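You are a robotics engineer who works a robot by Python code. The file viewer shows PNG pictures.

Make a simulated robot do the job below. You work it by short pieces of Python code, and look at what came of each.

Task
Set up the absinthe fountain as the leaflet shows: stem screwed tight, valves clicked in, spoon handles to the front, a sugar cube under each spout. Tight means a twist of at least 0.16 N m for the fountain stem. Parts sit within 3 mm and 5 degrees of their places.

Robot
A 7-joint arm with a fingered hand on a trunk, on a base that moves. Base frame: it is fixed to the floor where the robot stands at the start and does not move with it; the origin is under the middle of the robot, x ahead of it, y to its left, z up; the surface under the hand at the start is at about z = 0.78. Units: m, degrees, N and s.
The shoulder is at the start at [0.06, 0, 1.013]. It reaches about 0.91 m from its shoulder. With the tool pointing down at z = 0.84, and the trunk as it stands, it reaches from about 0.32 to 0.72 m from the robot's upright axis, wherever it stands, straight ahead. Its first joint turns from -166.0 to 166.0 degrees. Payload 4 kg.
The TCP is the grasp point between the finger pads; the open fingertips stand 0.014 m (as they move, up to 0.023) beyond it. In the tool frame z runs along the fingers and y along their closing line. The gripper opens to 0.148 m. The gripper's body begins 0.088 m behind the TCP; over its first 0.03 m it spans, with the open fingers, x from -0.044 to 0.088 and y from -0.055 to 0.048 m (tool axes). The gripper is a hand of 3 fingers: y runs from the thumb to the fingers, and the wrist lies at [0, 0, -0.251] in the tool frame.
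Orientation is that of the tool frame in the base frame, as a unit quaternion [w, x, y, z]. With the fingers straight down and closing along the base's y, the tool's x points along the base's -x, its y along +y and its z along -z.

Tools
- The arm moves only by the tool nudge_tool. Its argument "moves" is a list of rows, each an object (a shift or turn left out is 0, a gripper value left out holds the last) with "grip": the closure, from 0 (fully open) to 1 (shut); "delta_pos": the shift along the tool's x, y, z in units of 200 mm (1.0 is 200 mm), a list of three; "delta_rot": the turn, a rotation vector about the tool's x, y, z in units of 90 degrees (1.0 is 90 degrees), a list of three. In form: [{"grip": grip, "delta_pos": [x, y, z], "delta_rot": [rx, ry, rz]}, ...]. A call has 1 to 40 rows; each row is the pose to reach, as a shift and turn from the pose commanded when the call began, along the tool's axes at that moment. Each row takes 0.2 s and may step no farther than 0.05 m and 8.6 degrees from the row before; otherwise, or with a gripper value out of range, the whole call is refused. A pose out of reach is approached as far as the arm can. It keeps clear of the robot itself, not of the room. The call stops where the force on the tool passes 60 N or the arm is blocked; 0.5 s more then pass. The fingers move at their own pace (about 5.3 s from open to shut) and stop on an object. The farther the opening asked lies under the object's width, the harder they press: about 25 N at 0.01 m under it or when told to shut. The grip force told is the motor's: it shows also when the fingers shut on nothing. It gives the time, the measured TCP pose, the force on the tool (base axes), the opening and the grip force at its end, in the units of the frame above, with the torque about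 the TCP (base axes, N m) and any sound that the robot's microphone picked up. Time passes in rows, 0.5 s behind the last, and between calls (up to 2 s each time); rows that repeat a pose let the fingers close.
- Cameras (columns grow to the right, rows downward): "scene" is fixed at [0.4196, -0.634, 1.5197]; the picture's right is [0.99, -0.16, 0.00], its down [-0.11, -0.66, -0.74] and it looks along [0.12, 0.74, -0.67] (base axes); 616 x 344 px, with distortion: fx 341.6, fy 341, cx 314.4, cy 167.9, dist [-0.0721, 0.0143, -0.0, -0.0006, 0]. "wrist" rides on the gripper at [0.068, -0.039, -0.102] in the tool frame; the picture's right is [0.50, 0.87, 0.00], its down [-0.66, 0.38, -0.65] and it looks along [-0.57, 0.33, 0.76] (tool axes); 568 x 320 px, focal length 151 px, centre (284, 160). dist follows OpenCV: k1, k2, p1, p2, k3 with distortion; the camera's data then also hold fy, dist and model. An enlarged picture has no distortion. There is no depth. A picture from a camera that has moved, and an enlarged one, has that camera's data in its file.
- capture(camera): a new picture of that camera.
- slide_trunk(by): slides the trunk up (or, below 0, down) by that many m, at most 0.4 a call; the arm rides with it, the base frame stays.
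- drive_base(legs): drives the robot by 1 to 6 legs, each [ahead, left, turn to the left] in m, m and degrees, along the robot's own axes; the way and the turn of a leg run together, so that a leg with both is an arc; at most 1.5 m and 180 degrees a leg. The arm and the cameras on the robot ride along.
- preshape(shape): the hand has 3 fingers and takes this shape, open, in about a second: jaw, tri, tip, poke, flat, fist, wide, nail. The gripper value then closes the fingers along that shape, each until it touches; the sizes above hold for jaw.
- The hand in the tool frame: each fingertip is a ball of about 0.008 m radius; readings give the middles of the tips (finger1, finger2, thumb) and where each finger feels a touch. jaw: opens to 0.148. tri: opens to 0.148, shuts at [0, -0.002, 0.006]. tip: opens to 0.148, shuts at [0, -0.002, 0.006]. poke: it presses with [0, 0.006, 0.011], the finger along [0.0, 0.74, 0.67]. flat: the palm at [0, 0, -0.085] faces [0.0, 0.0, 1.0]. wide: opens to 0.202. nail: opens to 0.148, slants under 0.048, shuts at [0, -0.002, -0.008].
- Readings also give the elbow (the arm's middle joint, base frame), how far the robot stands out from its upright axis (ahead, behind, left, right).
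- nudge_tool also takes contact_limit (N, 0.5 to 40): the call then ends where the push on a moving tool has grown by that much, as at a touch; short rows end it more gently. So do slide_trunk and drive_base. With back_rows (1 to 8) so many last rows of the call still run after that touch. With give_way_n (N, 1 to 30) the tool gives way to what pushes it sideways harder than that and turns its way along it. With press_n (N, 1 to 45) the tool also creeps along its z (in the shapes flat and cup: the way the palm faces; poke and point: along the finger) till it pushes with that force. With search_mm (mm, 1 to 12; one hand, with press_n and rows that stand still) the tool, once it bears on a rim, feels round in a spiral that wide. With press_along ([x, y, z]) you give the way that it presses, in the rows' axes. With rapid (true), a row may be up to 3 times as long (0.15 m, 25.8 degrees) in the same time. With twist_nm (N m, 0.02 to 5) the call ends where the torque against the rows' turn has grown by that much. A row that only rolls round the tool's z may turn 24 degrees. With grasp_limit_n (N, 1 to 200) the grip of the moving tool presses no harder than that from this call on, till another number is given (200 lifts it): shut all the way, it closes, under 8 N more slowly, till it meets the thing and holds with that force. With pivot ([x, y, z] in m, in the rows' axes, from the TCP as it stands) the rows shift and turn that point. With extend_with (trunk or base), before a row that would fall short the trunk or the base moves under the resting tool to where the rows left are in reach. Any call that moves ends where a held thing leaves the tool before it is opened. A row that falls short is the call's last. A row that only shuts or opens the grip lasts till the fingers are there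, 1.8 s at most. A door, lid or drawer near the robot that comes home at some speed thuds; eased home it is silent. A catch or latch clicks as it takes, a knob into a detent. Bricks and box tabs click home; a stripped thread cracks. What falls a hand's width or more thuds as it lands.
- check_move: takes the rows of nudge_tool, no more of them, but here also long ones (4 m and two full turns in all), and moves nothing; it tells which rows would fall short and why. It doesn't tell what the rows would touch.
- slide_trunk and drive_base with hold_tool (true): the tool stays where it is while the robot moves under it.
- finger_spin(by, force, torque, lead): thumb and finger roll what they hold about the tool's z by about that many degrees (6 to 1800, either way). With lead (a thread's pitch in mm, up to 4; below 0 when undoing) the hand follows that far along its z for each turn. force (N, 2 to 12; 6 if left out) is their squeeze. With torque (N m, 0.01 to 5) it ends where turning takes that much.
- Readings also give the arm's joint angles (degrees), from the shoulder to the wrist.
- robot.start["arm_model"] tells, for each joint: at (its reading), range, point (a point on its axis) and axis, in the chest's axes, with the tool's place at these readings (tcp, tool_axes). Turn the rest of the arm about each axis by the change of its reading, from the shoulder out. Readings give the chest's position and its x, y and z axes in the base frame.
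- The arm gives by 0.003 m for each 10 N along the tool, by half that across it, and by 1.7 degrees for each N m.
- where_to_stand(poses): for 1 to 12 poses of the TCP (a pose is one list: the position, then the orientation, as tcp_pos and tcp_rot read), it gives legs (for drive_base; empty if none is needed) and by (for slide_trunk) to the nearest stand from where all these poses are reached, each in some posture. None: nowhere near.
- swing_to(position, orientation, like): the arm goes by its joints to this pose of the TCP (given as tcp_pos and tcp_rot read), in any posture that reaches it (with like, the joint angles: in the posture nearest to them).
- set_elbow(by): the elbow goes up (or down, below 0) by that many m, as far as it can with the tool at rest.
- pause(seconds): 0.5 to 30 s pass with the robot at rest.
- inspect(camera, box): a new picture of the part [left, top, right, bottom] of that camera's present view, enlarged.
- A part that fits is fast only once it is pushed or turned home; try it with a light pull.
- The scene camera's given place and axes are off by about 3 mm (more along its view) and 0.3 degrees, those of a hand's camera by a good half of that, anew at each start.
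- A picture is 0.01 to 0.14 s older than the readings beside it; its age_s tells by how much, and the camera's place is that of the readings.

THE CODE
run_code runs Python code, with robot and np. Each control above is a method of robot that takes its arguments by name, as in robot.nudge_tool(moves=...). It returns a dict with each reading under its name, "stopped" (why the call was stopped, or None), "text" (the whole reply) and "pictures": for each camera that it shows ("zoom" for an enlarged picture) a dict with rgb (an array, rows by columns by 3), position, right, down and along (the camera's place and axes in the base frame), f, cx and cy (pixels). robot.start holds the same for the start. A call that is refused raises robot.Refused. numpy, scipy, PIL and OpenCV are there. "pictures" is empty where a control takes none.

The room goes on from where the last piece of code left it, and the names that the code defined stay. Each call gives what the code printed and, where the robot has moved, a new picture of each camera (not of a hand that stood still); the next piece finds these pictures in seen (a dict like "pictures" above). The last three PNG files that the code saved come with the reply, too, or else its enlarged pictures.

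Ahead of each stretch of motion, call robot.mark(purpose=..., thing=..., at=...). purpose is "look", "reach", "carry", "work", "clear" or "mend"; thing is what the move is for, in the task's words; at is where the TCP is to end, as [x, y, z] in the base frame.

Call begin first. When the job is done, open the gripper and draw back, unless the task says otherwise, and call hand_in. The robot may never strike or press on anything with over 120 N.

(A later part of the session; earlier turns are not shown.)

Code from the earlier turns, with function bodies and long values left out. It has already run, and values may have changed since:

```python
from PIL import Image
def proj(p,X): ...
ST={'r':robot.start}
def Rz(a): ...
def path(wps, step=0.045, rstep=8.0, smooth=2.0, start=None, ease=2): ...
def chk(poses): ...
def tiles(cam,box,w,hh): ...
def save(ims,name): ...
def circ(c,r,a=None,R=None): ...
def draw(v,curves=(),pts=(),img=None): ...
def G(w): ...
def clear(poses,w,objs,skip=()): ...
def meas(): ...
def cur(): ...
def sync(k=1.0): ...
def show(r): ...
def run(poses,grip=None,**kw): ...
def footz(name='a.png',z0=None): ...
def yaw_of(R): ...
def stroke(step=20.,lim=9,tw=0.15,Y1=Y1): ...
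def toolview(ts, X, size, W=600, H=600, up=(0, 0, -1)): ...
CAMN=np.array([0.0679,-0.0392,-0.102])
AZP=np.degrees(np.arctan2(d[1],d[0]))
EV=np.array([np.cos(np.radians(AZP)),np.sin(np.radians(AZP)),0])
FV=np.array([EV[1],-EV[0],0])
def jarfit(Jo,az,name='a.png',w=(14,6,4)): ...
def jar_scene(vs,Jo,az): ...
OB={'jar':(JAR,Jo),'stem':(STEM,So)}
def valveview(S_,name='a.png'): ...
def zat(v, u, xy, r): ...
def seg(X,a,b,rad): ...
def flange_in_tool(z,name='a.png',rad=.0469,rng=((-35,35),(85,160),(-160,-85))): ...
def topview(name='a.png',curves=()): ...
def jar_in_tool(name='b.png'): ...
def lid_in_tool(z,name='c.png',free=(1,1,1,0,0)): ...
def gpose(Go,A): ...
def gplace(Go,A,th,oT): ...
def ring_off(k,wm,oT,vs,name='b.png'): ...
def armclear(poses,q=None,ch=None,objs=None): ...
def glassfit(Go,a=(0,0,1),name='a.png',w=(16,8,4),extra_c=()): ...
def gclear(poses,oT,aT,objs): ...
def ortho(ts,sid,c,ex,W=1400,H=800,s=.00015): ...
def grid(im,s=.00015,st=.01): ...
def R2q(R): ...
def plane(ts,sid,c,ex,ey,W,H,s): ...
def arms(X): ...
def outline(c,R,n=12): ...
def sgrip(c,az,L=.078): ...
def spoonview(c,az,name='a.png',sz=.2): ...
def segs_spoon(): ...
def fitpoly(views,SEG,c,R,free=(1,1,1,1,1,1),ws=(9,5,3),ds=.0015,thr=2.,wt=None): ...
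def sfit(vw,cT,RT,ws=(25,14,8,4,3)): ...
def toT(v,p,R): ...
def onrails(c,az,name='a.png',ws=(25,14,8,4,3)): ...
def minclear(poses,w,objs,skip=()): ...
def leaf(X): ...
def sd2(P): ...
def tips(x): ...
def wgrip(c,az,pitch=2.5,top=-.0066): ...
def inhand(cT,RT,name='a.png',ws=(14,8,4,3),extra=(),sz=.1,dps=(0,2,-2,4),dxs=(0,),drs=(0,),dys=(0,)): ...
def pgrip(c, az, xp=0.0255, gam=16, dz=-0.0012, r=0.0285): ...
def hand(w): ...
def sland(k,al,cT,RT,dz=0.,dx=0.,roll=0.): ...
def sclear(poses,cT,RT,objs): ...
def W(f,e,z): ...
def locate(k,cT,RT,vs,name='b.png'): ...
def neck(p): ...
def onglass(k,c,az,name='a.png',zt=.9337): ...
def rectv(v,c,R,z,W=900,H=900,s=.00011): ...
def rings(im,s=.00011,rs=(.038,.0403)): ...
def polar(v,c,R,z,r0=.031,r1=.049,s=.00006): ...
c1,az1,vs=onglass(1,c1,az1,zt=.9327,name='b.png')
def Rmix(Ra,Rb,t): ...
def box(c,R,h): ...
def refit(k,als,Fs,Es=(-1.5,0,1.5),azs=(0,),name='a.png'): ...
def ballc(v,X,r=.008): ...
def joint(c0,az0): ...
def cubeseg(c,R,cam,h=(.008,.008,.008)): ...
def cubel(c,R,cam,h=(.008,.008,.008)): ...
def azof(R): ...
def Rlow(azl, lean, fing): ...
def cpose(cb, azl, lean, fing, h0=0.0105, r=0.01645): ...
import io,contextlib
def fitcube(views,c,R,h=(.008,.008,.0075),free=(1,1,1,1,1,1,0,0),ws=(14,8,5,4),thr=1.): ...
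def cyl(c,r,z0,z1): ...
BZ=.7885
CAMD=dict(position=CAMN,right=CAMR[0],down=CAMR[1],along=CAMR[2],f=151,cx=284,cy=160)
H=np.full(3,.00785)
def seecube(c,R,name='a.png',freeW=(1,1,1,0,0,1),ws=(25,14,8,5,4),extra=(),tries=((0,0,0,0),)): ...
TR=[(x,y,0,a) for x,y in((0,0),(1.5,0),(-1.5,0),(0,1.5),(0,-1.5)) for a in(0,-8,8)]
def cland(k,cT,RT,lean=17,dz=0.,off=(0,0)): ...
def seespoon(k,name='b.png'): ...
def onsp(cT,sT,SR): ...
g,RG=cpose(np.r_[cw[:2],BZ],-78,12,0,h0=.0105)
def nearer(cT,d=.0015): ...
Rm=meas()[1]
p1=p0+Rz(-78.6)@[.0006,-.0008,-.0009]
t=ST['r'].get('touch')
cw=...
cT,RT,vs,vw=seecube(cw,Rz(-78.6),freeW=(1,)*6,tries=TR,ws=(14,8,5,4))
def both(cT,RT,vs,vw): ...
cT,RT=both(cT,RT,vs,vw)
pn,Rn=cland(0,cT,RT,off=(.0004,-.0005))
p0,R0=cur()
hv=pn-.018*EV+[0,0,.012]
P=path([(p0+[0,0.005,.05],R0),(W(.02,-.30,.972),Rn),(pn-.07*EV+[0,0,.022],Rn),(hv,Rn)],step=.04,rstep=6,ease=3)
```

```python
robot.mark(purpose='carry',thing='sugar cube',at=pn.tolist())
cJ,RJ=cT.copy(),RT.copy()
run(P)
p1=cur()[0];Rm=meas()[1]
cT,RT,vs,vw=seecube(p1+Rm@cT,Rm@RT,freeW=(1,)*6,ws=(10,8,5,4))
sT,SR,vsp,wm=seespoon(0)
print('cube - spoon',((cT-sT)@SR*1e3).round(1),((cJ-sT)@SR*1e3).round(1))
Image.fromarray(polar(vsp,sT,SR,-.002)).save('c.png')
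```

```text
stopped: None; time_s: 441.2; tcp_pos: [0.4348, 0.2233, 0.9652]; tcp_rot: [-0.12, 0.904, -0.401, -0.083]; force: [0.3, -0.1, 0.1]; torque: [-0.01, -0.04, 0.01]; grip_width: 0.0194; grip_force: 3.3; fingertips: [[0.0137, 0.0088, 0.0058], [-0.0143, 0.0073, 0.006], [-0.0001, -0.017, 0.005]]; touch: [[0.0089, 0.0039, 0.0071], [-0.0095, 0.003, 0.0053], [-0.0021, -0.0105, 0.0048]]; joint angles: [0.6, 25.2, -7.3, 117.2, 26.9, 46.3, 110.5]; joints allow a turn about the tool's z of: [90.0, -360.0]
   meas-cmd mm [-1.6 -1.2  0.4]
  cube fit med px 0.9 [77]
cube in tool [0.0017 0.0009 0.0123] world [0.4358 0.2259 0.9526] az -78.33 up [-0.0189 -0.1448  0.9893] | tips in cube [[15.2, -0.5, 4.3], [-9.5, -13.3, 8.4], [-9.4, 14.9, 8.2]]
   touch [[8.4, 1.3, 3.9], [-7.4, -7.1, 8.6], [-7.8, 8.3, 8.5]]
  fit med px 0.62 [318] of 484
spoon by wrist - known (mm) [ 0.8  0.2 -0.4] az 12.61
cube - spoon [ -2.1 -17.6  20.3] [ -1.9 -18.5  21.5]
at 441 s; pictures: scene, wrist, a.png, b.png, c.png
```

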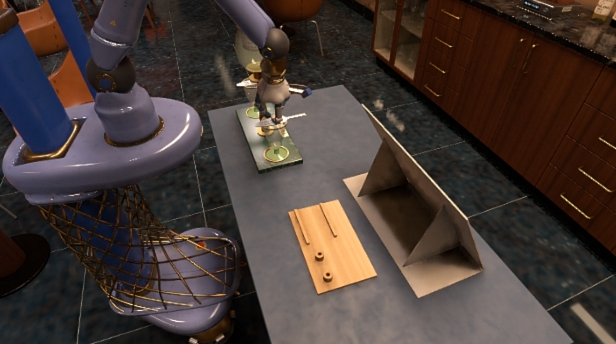

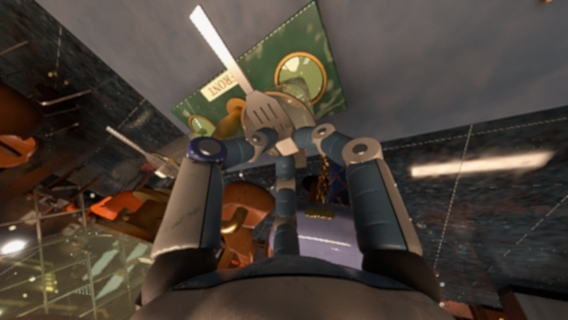

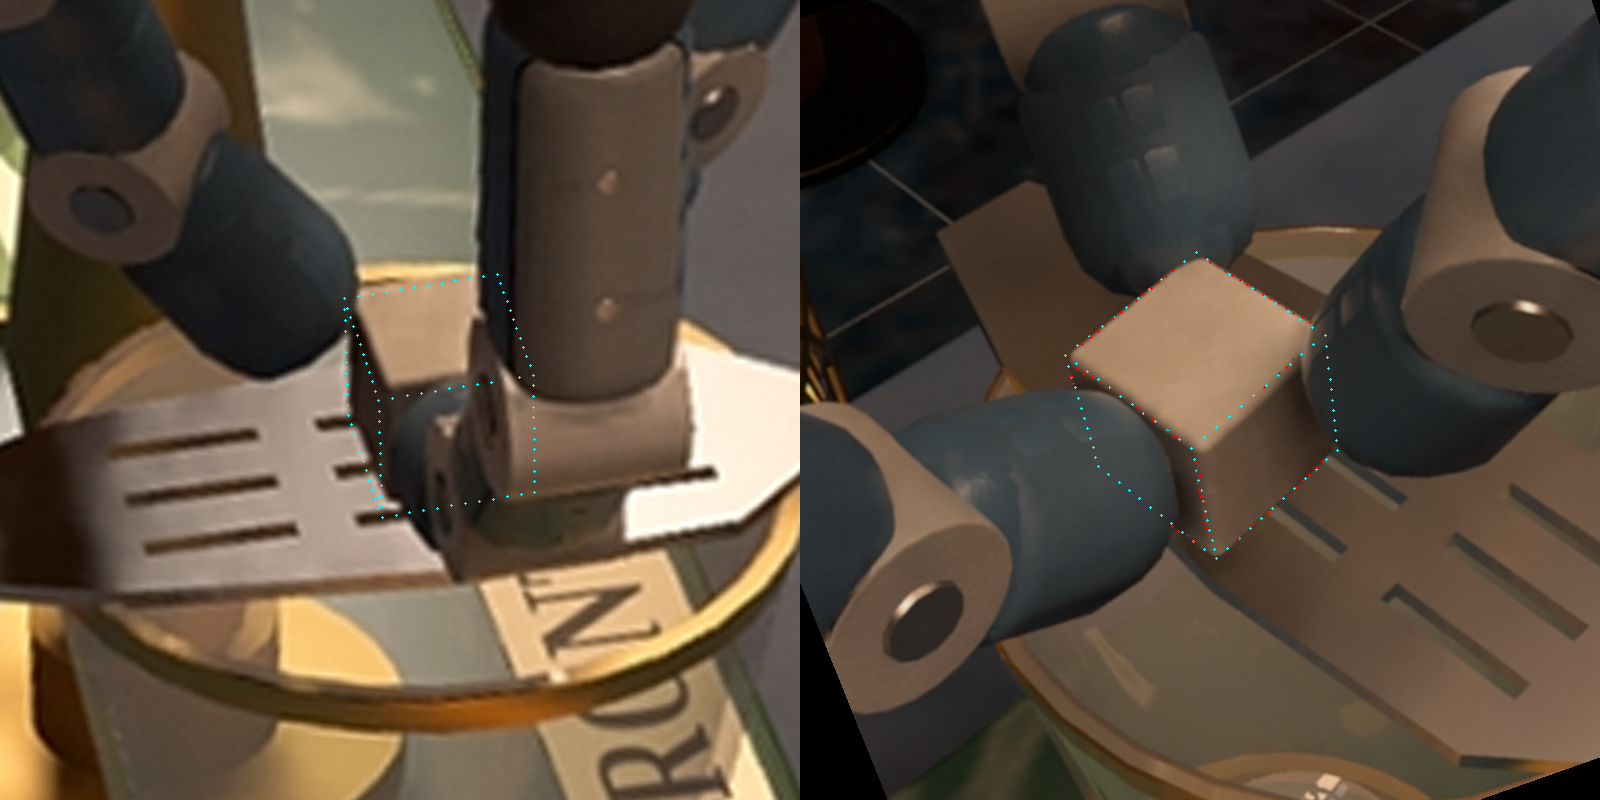

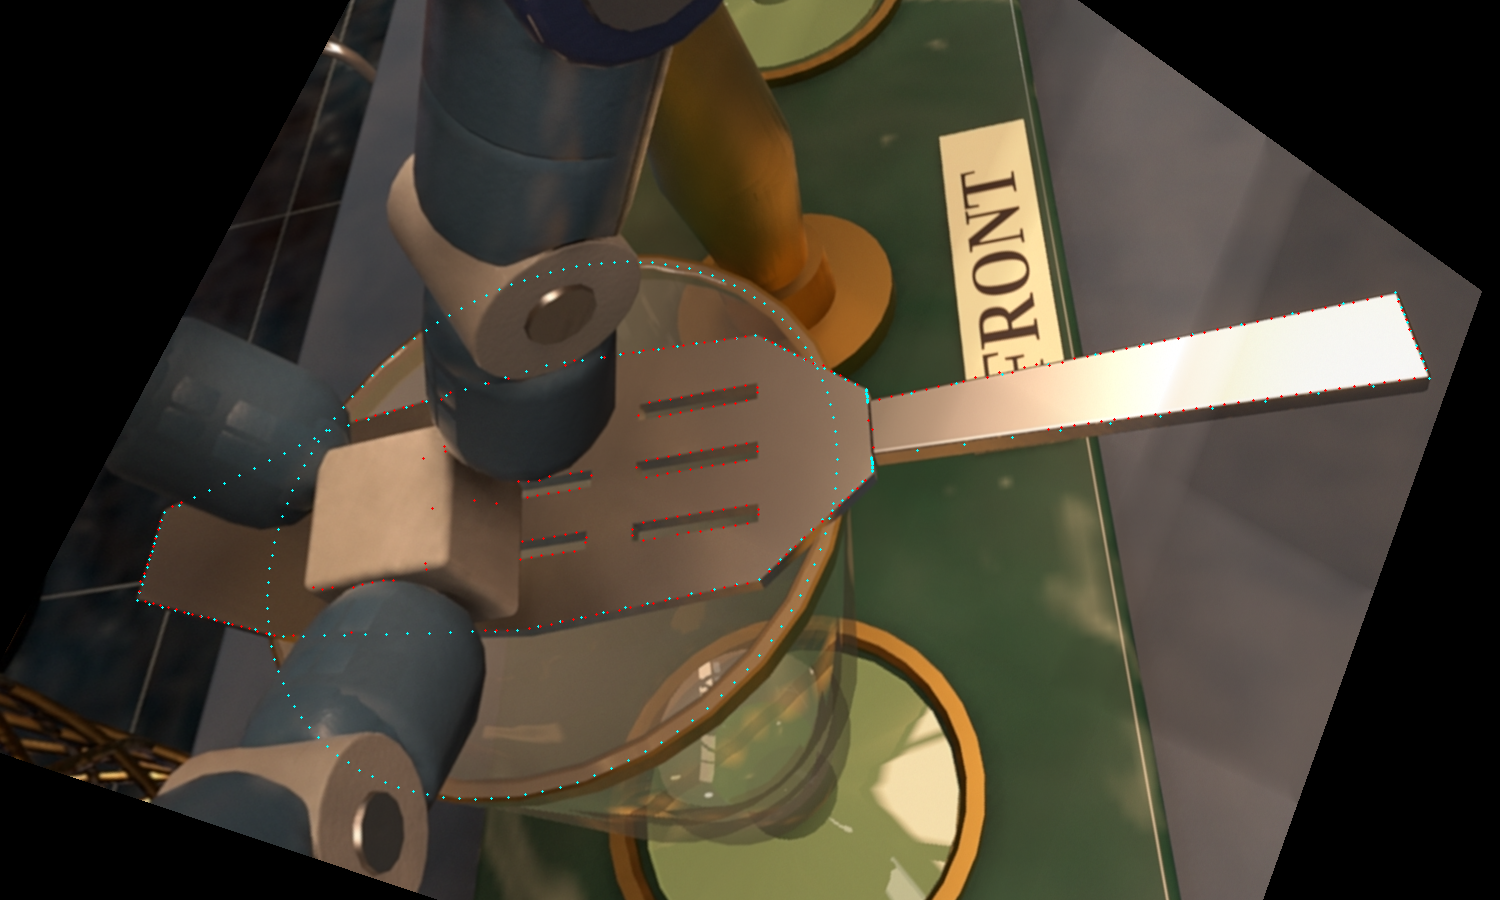

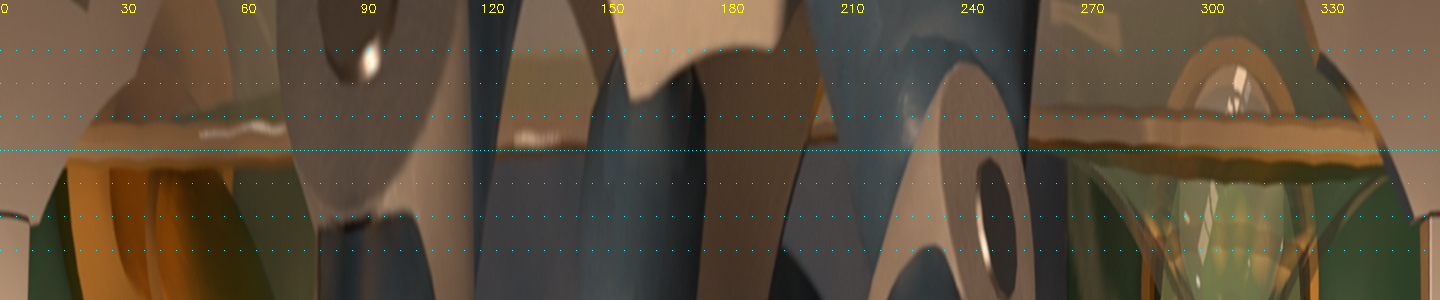

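```python
p0,R0=cur();Rm=meas()[1]
d=Rm@(sT+SR@[-.0009,.0003,.0102]-cJ);p1=p0+d;print(d)
P=path([(p1+[0,0,.005],R0),(p1,R0)],step=.005,ease=2)
run(P,contact_limit=1.2)
p1=cur()[0];Rm=meas()[1]
cT,RT,vs,vw=seecube(p1+Rm@cJ,Rm@RJ,freeW=(1,)*6,ws=(8,5,4))
sT,SR,vsp,wm=seespoon(0)
print('cube - spoon',((cT-sT)@SR*1e3).round(1),((cJ-sT)@SR*1e3).round(1),'tips',((np.array(ST['r']['fingertips'])-sT)@SR*1e3).round(1).tolist())
```

```text
[-0.0031  0.0186 -0.0113]
stopped: None; time_s: 443.1; tcp_pos: [0.4337, 0.2437, 0.954]; tcp_rot: [-0.122, 0.904, -0.401, -0.083]; force: [-0.1, 0.2, 0.5]; torque: [-0.02, 0.0, 0.01]; grip_width: 0.0194; grip_force: 3.1; fingertips: [[0.0137, 0.0088, 0.0058], [-0.0143, 0.0073, 0.006], [-0.0001, -0.017, 0.005]]; touch: [[0.0082, 0.0047, 0.0064], [-0.01, 0.0032, 0.0051], [-0.0022, -0.0101, 0.0048]]; joint angles: [-1.2, 26.2, -6.2, 118.3, 28.2, 43.7, 111.6]; joints allow a turn about the tool's z of: [90.0, -360.0]
   meas-cmd mm [0.9 0.9 0.4]
  cube fit med px 0.83 [73]
cube in tool [0.0015 0.001  0.0126] world [0.4327 0.2449 0.9411] az -78.3 up [-0.0158 -0.15    0.9886] | tips in cube [[15.3, -0.4, 4.6], [-9.4, -13.1, 8.6], [-9.3, 15.1, 8.5]]
   touch [[8.5, 0.4, 5.0], [-7.6, -7.4, 9.0], [-7.6, 8.0, 8.7]]
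  fit med px 0.57 [274] of 484
spoon by wrist - known (mm) [ 0.5 -0.4 -0.3] az 12.52
cube - spoon [-0.6  2.1  8.7] [-0.2  1.  10.2] tips [[-1.4, -13.7, 11.0], [-14.0, 10.4, 18.0], [14.2, 9.7, 19.1]]
at 443 s; pictures: scene, wrist, a.png, b.png
```

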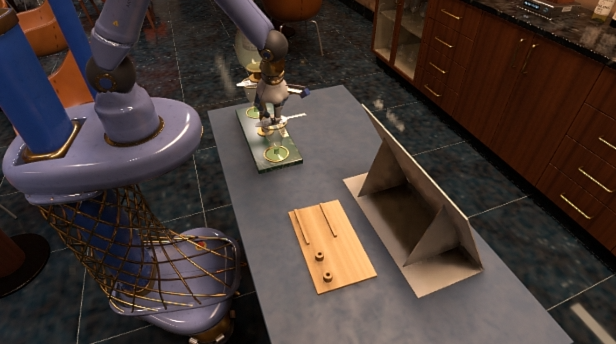

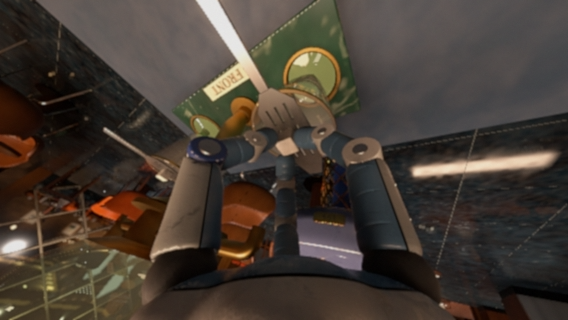

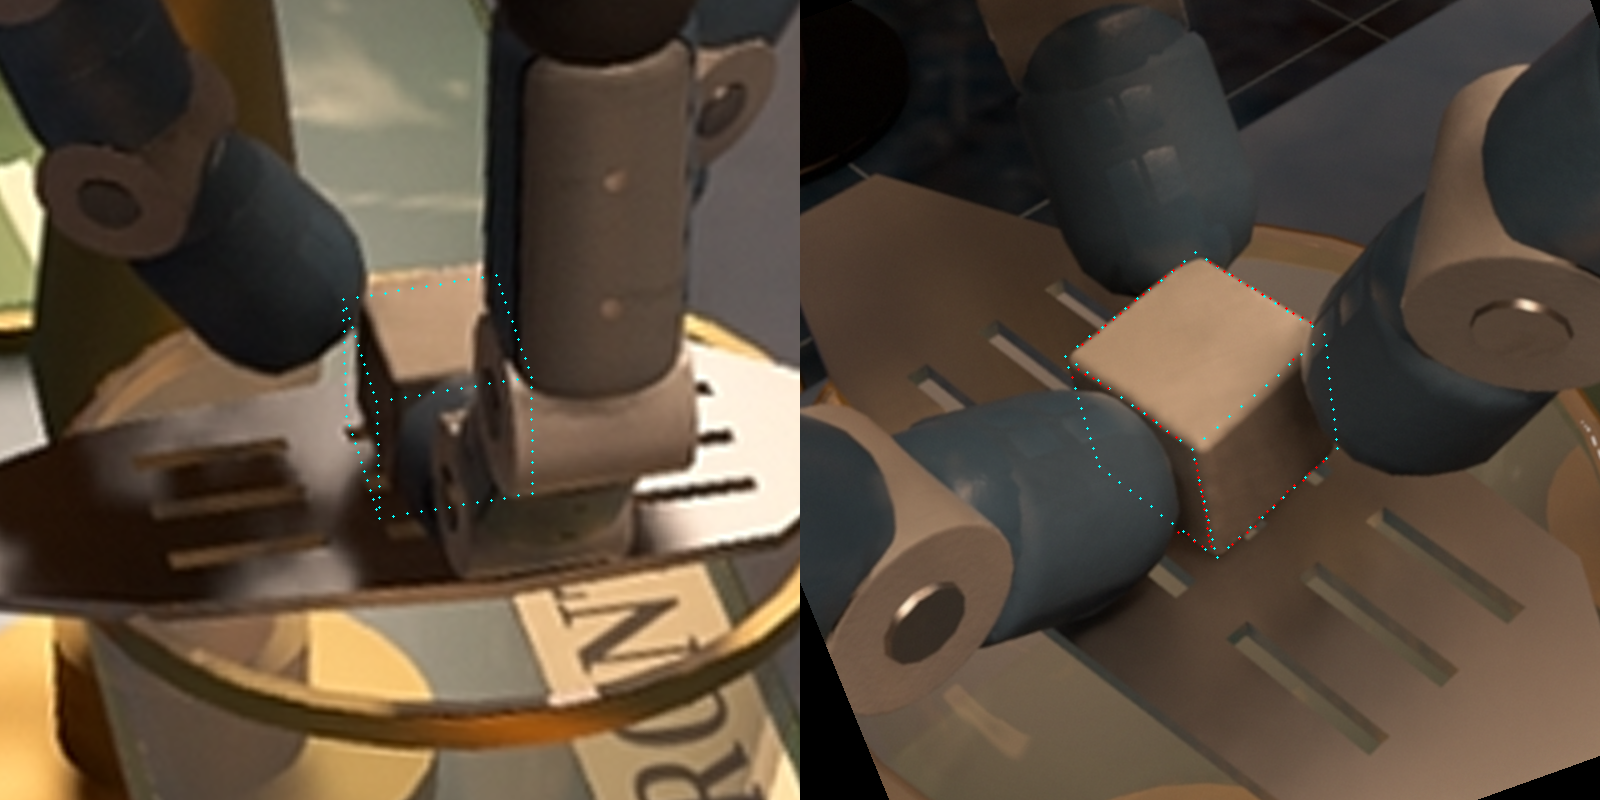

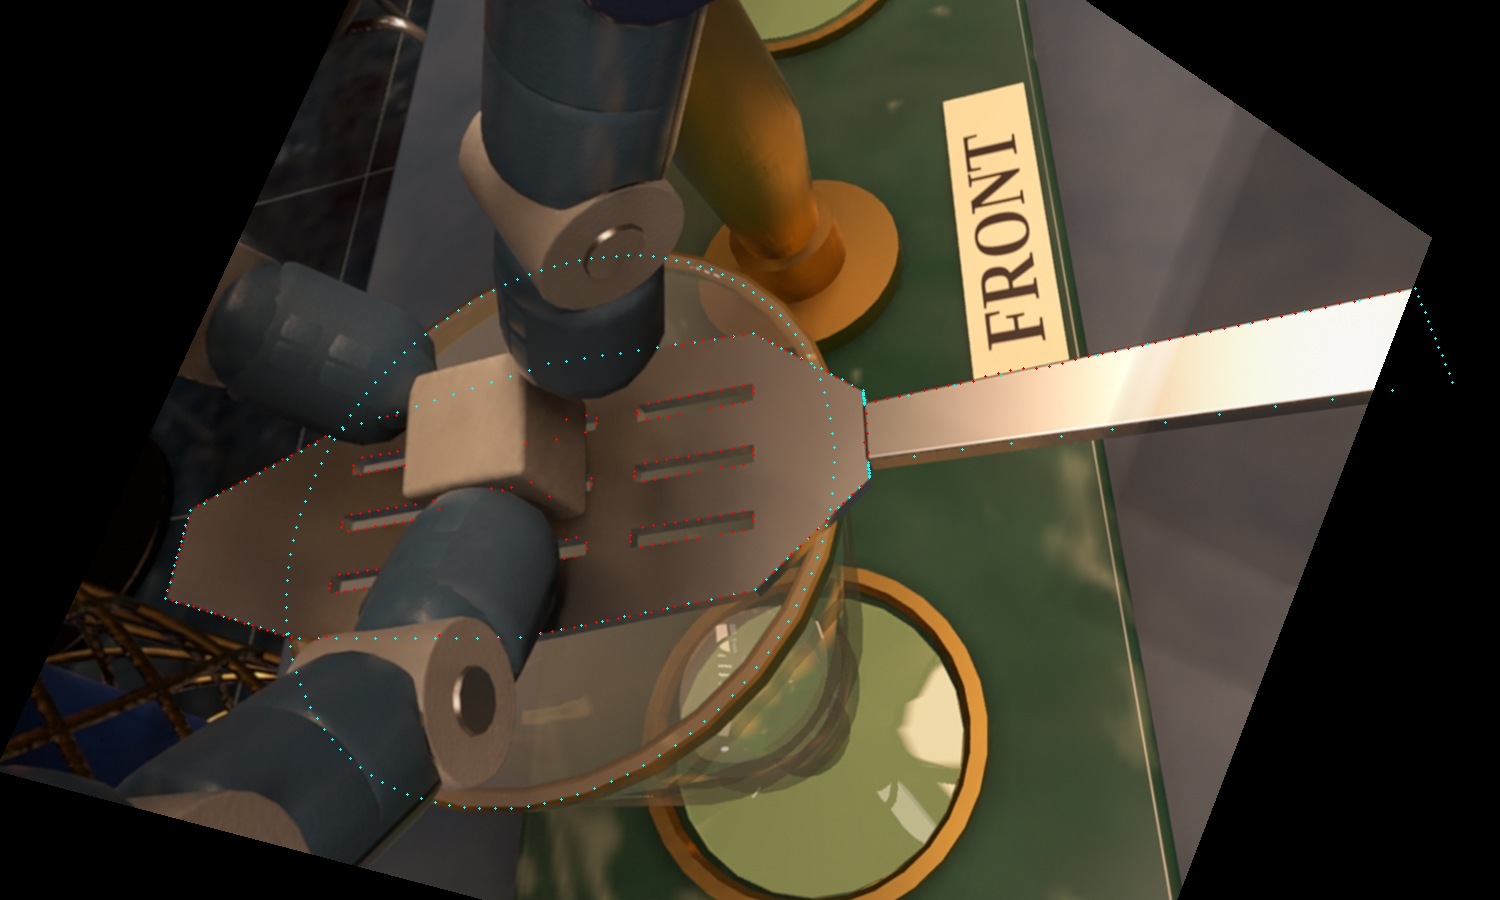

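```python
p0,R0=cur();p1=p0-.0006*EV-.0006*FV-[0,0,.0001]
run([[p1,R0]])
robot.mark(purpose='clear',thing='sugar cube',at=(p1+[0,0,.0014]).tolist())
run([[p1+[0,0,.0003],R0,G(.029)],[p1+[0,0,.001],R0],[p1+[0,0,.0016],R0]])
p1=cur()[0];Rm=meas()[1]
sT,SR,vsp,wm=seespoon(0)
cT,RT,vs,vw=seecube(p1+Rm@(sT+SR@[0,.0005,.008]),Rz(AZP-180),tries=TR,ws=(14,8,5,4))
print('cube - spoon',((cT-sT)@SR*1e3).round(1),'tips',((np.array(ST['r']['fingertips'])-sT)@SR*1e3).round(1).tolist())
o=onsp(cT,sT,SR);print('resting on the blade',o)
cu=sT+SR@(o*1e-3);top=cu+Rm.T@[0,0,1.017-.9406];u=proj(CAMD,top)[0].astype(int)
wm=tiles('wrist',[u[0]-90,u[1]-40,u[0]+40,u[1]+60],92,52);v=toolview(wm,top+Rm.T@(.01*EV+[0,0,.005]),.07,900,700,up=Rm.T@[0,0,1.])
save([draw(v,[top+circ(np.zeros(3),.0045)@Rm,np.linspace(cu,top,60)])],'c.png')
```

```text
stopped: None; time_s: 443.7; tcp_pos: [0.4316, 0.2428, 0.9542]; tcp_rot: [-0.122, 0.904, -0.4, -0.083]; force: [-0.4, 0.0, 0.7]; torque: [0.0, 0.03, -0.03]; grip_width: 0.0205; grip_force: 3.4; fingertips: [[0.0143, 0.0083, 0.0051], [-0.0151, 0.0074, 0.0051], [-0.0001, -0.017, 0.005]]; touch: [[0.0083, 0.005, 0.0061], [-0.0098, 0.0029, 0.0054], [-0.0015, -0.0106, 0.0051]]; joint angles: [-1.1, 26.1, -6.2, 118.6, 28.3, 43.6, 111.4]; joints allow a turn about the tool's z of: [90.0, -360.0]
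   meas-cmd mm [-1.   0.5  0.6]
stopped: None; time_s: 444.7; tcp_pos: [0.4339, 0.2415, 0.9546]; tcp_rot: [-0.122, 0.904, -0.401, -0.083]; force: [0.1, 0.6, -1.1]; torque: [-0.04, -0.03, 0.0]; grip_width: 0.0278; grip_force: 0.0; fingertips: [[0.0182, 0.0094, 0.0046], [-0.0193, 0.0095, 0.0066], [-0.0001, -0.0215, 0.0062]]; joint angles: [-1.2, 26.0, -6.3, 118.3, 28.1, 43.9, 111.7]; joints allow a turn about the tool's z of: [90.0, -360.0]
   meas-cmd mm [ 1.3 -0.8 -0.6]
  fit med px 0.52 [291] of 484
spoon by wrist - known (mm) [ 0.6 -0.9  0.1] az 12.54
  cube fit med px 0.82 [101]
cube in tool [0.0007 0.0006 0.0167] world [0.4321 0.246  0.9388] az -78.52 up [-0.  0.  1.] | tips in cube [[22.2, 1.3, 5.9], [-9.2, -18.0, 13.2], [-8.4, 18.5, 13.6]]
cube - spoon [-0.9  3.8  6. ] tips [[-0.0, -18.4, 11.9], [-18.7, 13.3, 19.3], [17.7, 11.8, 19.7]]
resting on the blade [0.31 2.49 7.9 ]
at 445 s; pictures: scene, wrist, b.png, a.png, c.png
```

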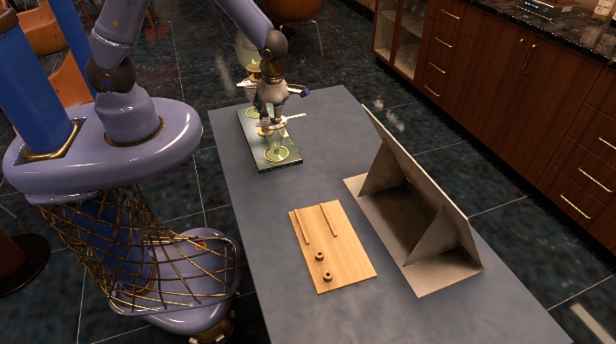

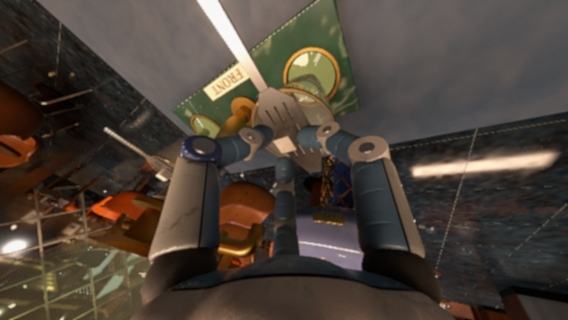

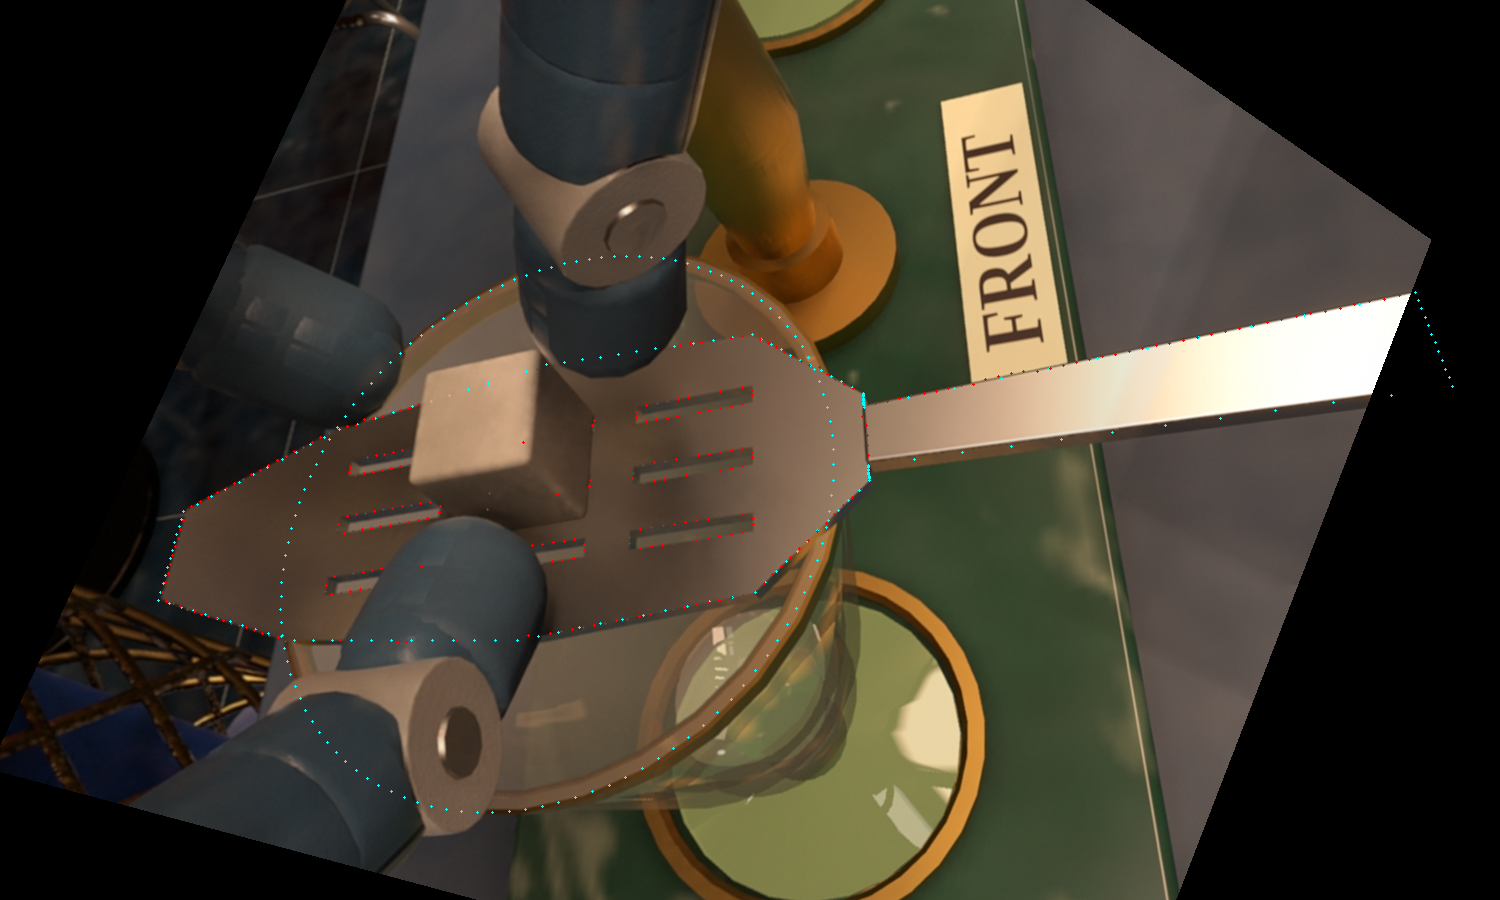

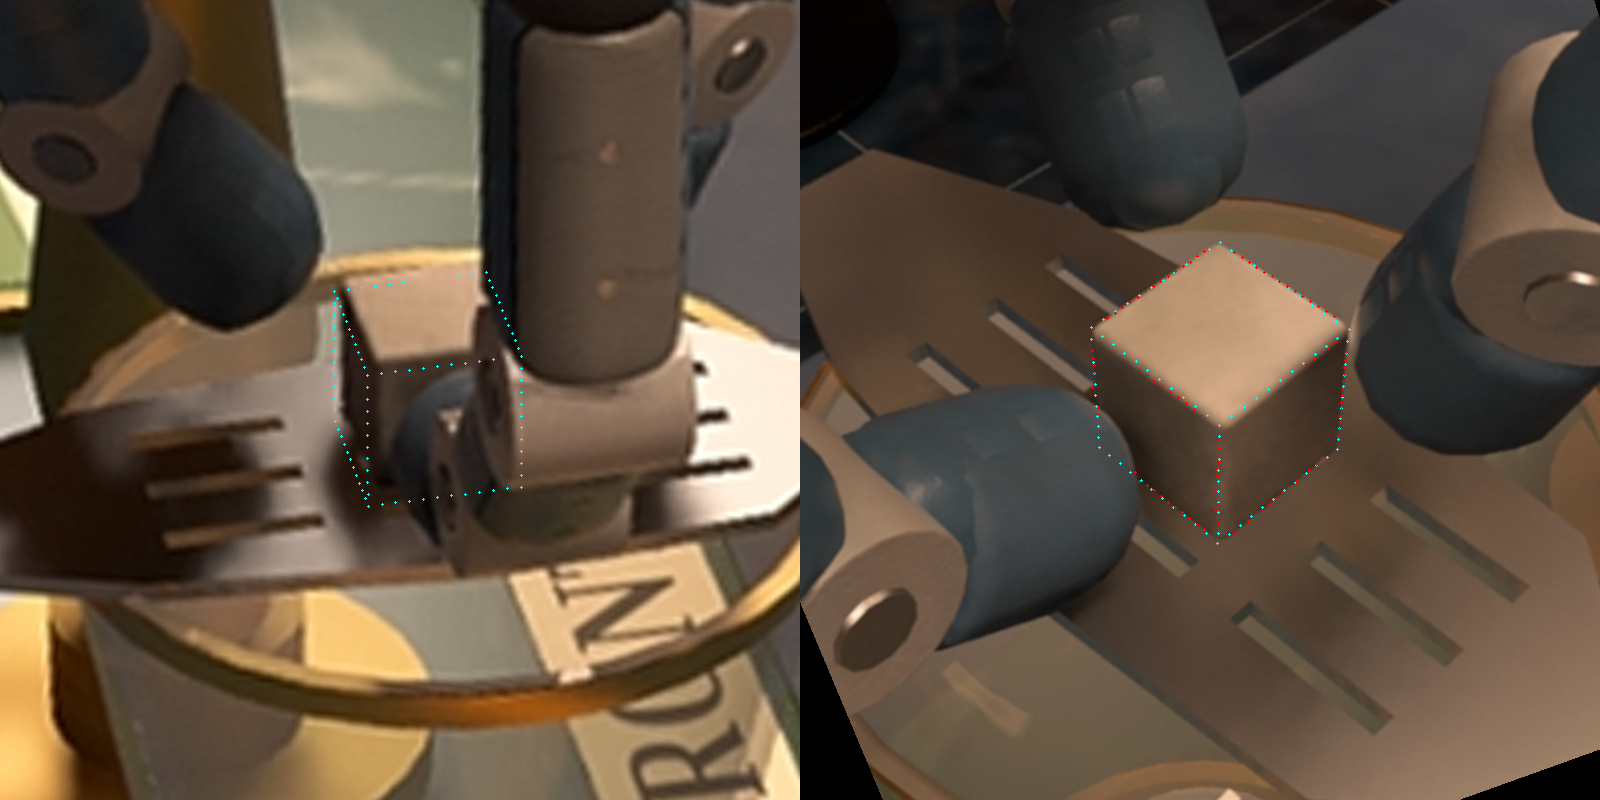

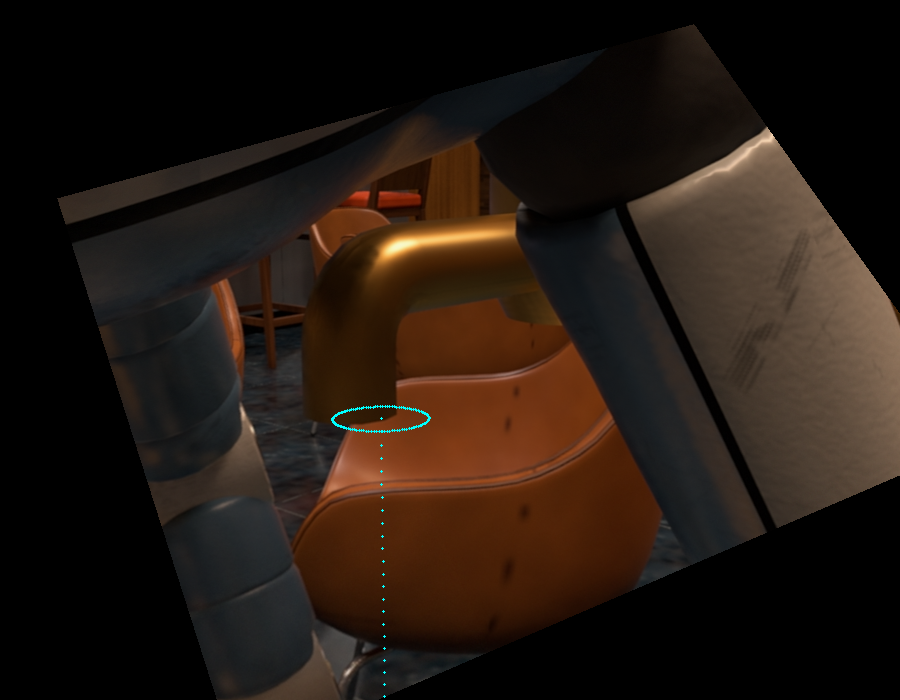

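```python
p0,R0=cur();Rm=meas()[1];cw=p0+Rm@cT;p1=p0+.0006*FV-[0,0,.0019]
robot.mark(purpose='mend',thing='sugar cube',at=(p1-.002*EV).tolist())
run([[(p0+p1)/2,R0],[p1,R0],[p1-[0,0,.0002],R0,G(.013)],[p1-[0,0,.0004],R0]]+[[p1-[0,0,.0004],R0]]*4,grasp_limit_n=1.8)
sT,SR,vsp,wm=seespoon(0)
cT,RT,vs,vw=seecube(cw,Rz(AZP-180),freeW=(1,)*6,tries=TR,ws=(14,8,5,4))
def report():
    o=onsp(cT,sT,SR);print('on the blade',o,'bottom centre',(o-8*(SR.T@RT)[:,2]).round(2),'tips',((np.array(ST['r']['fingertips'])-sT)@SR*1e3).round(1).tolist())
report()
```

```text
stopped: None; time_s: 447.1; tcp_pos: [0.4338, 0.242, 0.9526]; tcp_rot: [-0.122, 0.904, -0.4, -0.083]; force: [-0.2, 0.2, 3.7]; mean force: [0.14, 0.12, 2.73]; torque: [0.03, 0.0, -0.02]; grip_width: 0.017; grip_force: 1.8; fingertips: [[0.0129, 0.0068, 0.0037], [-0.0141, 0.0089, 0.0058], [-0.0004, -0.0149, 0.006]]; touch: [None, [-0.0104, 0.0033, 0.0079], [-0.0017, -0.0098, 0.008]]; joint angles: [-1.1, 26.3, -6.2, 118.3, 28.3, 43.7, 111.4]; joints allow a turn about the tool's z of: [90.0, -360.0]
   meas-cmd mm [ 0.3 -0.2 -0.1]
  fit med px 0.53 [288] of 484
spoon by wrist - known (mm) [ 1.  -0.8 -0.5] az 12.64
  cube fit med px 0.69 [77]
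cube in tool [0.0018 0.0008 0.0132] world [0.4335 0.2442 0.9395] az -73.44 up [ 0.0238 -0.0211  0.9995] | tips in cube [[14.7, -0.9, 5.8], [-8.5, -14.6, 9.3], [-6.5, 12.8, 9.9]]
   touch [None, [-8.2, -7.9, 7.4], [-6.1, 7.7, 7.5]]
on the blade [0.08 1.27 7.9 ] bottom centre [-0.07  1.48 -0.1 ] tips [[-0.1, -13.2, 12.8], [-15.3, 8.9, 17.1], [12.2, 8.8, 17.2]]
at 447 s; pictures: scene, wrist, b.png, a.png
```

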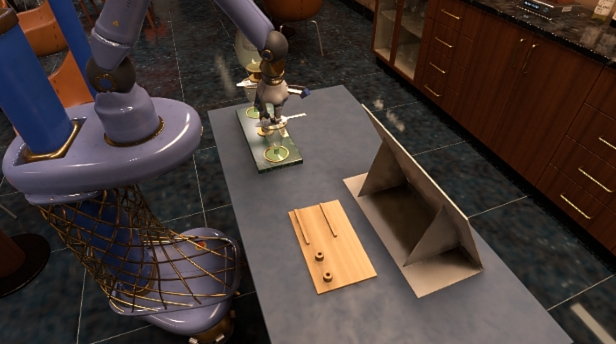

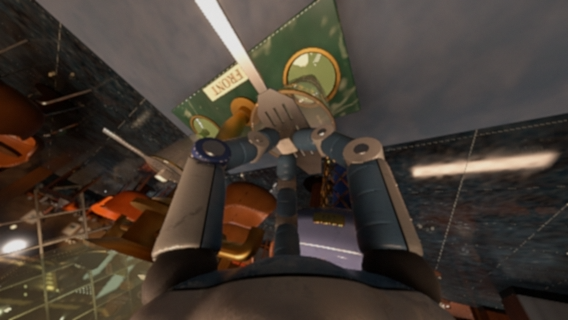

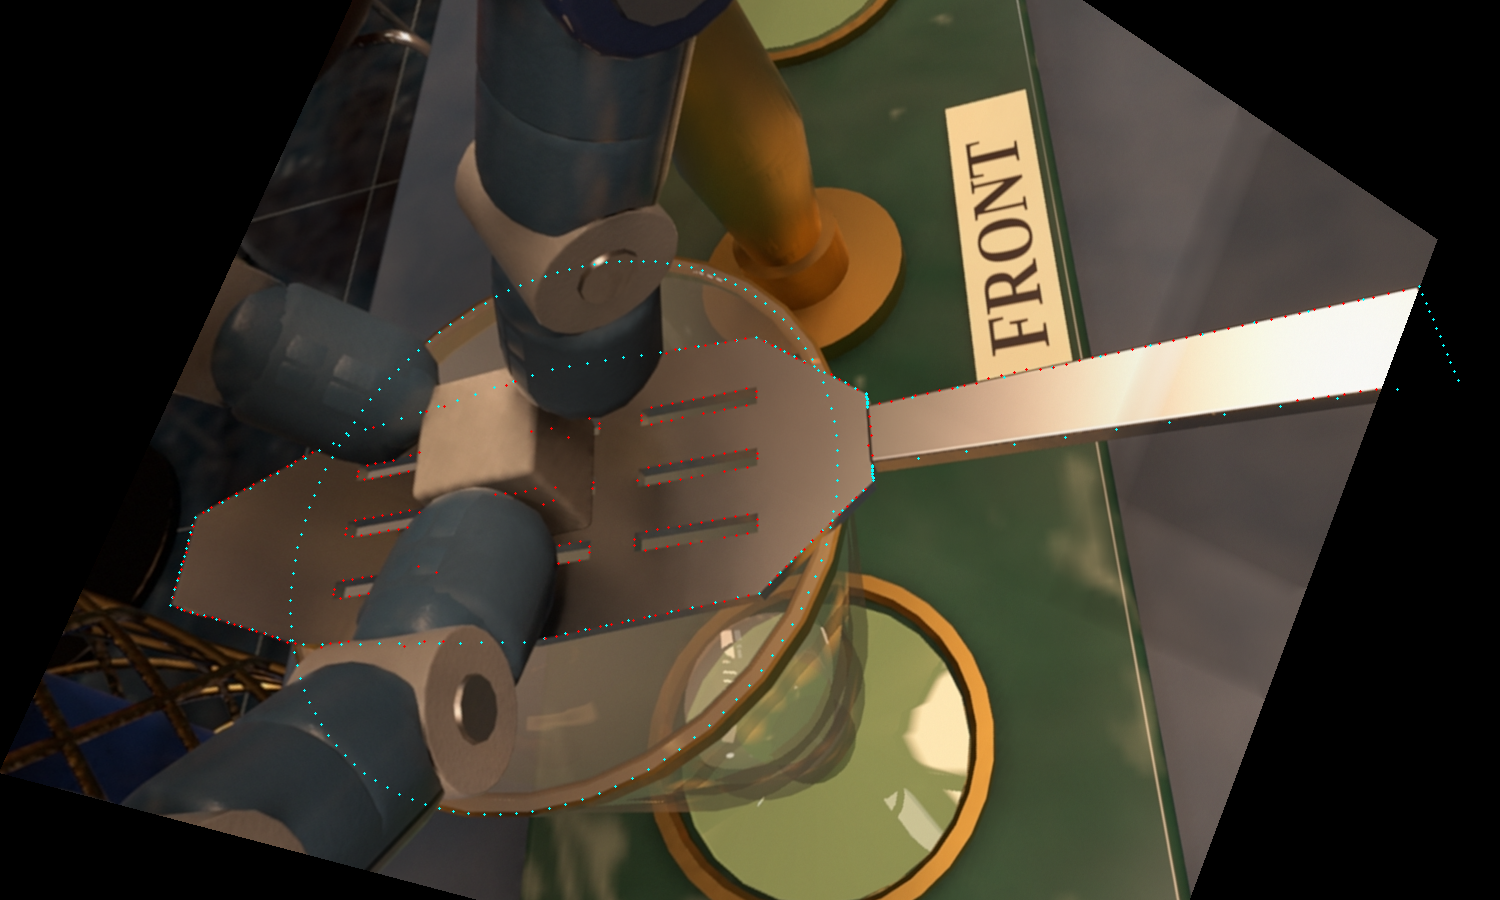

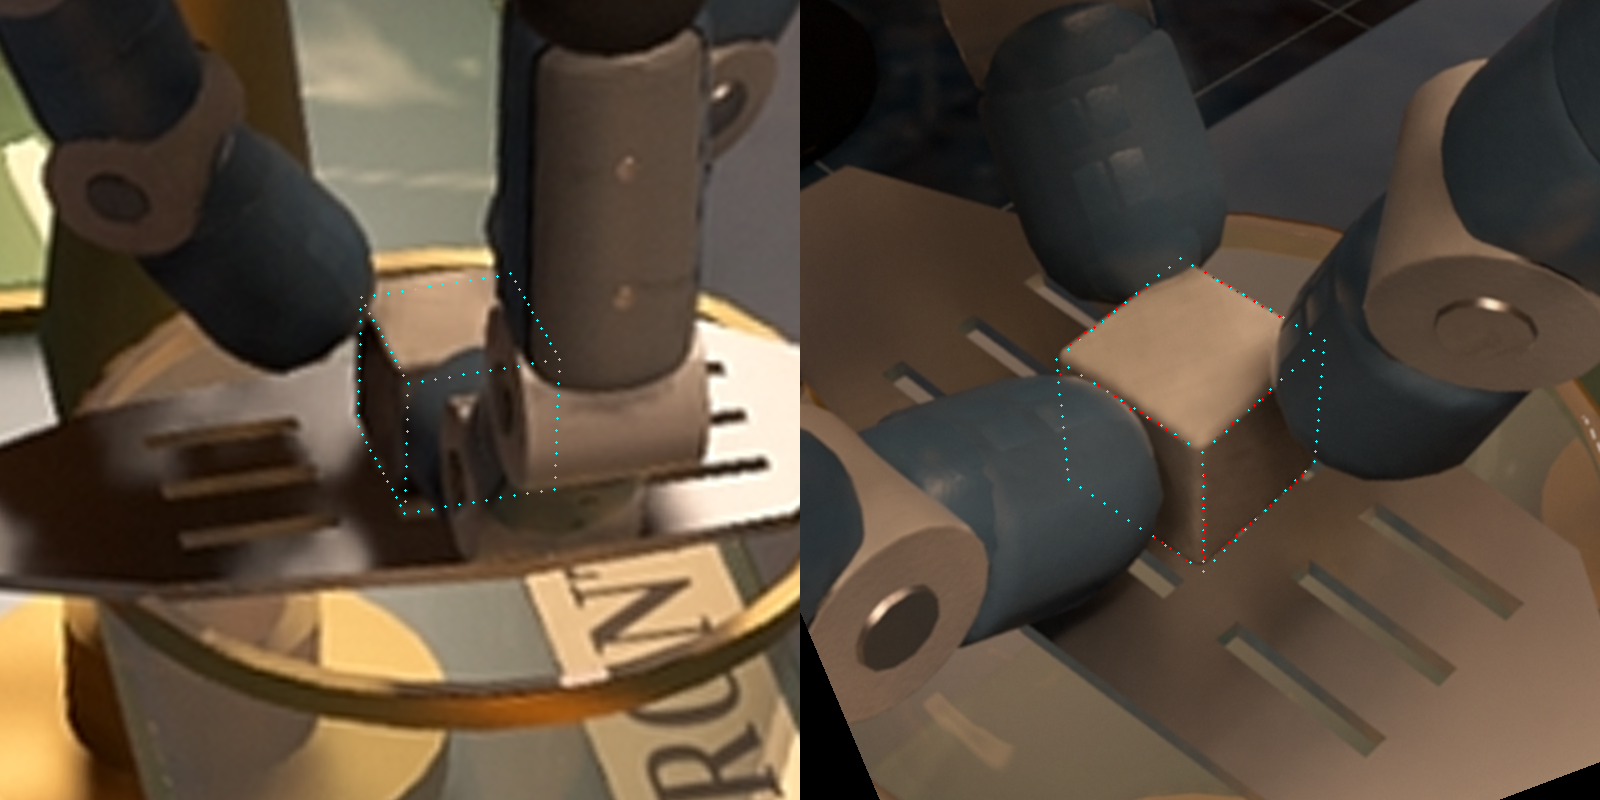

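```python
p0,R0=cur();Rm=meas()[1];cw=p0+Rm@cT
c2,R2,_,_=fitcube([vw],cT,Rm.T@Rz(-74),H,free=(1,1,1,0,0,1,0,0),ws=(8,5,4));print('upright fit',azof(Rm@R2),onsp(c2,sT,SR))
run([[p0+[0,0,.0006],R0],[p0+[0,0,.0013],R0]]+[[p0+[0,0,.0013],R0]]*3)
sT,SR,vsp,wm=seespoon(0)
cT,RT,vs,vw=seecube(cw+[0,0,.0006],Rz(-74),freeW=(1,)*6,tries=TR,ws=(14,8,5,4));report()
```

```text
cube fit med px 0.81 [64]
upright fit -73.95375368373182 [0.06 1.33 7.9 ]
stopped: None; time_s: 448.2; tcp_pos: [0.4342, 0.2424, 0.9541]; tcp_rot: [-0.122, 0.904, -0.401, -0.083]; force: [0.9, 0.3, 0.7]; mean force: [0.12, -0.16, 0.35]; torque: [0.0, -0.01, -0.01]; grip_width: 0.0164; grip_force: 1.5; fingertips: [[0.0129, 0.0068, 0.0037], [-0.0141, 0.0089, 0.0058], [-0.0004, -0.0149, 0.006]]; touch: [None, [-0.0094, 0.0045, 0.0095], [-0.0017, -0.0101, 0.009]]; joint angles: [-1.2, 26.1, -6.3, 118.3, 28.2, 43.8, 111.6]; joints allow a turn about the tool's z of: [90.0, -360.0]
   meas-cmd mm [0.6 0.2 0.1]
  fit med px 0.58 [282] of 484
spoon by wrist - known (mm) [ 1.2 -0.8 -0.2] az 12.57
  cube fit med px 0.88 [75]
cube in tool [0.0019 0.0012 0.0146] world [0.4334 0.2443 0.9394] az -77.05 up [ 0.0307 -0.0037  0.9995] | tips in cube [[14.9, 0.1, 7.0], [-7.4, -15.0, 10.7], [-7.1, 12.4, 11.6]]
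   touch [None, [-6.5, -8.7, 6.8], [-6.8, 7.8, 8.1]]
on the blade [0.03 1.17 7.9 ] bottom centre [-0.2   1.25 -0.1 ] tips [[-0.1, -13.1, 13.8], [-15.3, 9.0, 18.2], [12.1, 8.8, 18.2]]
at 448 s; pictures: scene, wrist, b.png, a.png
```

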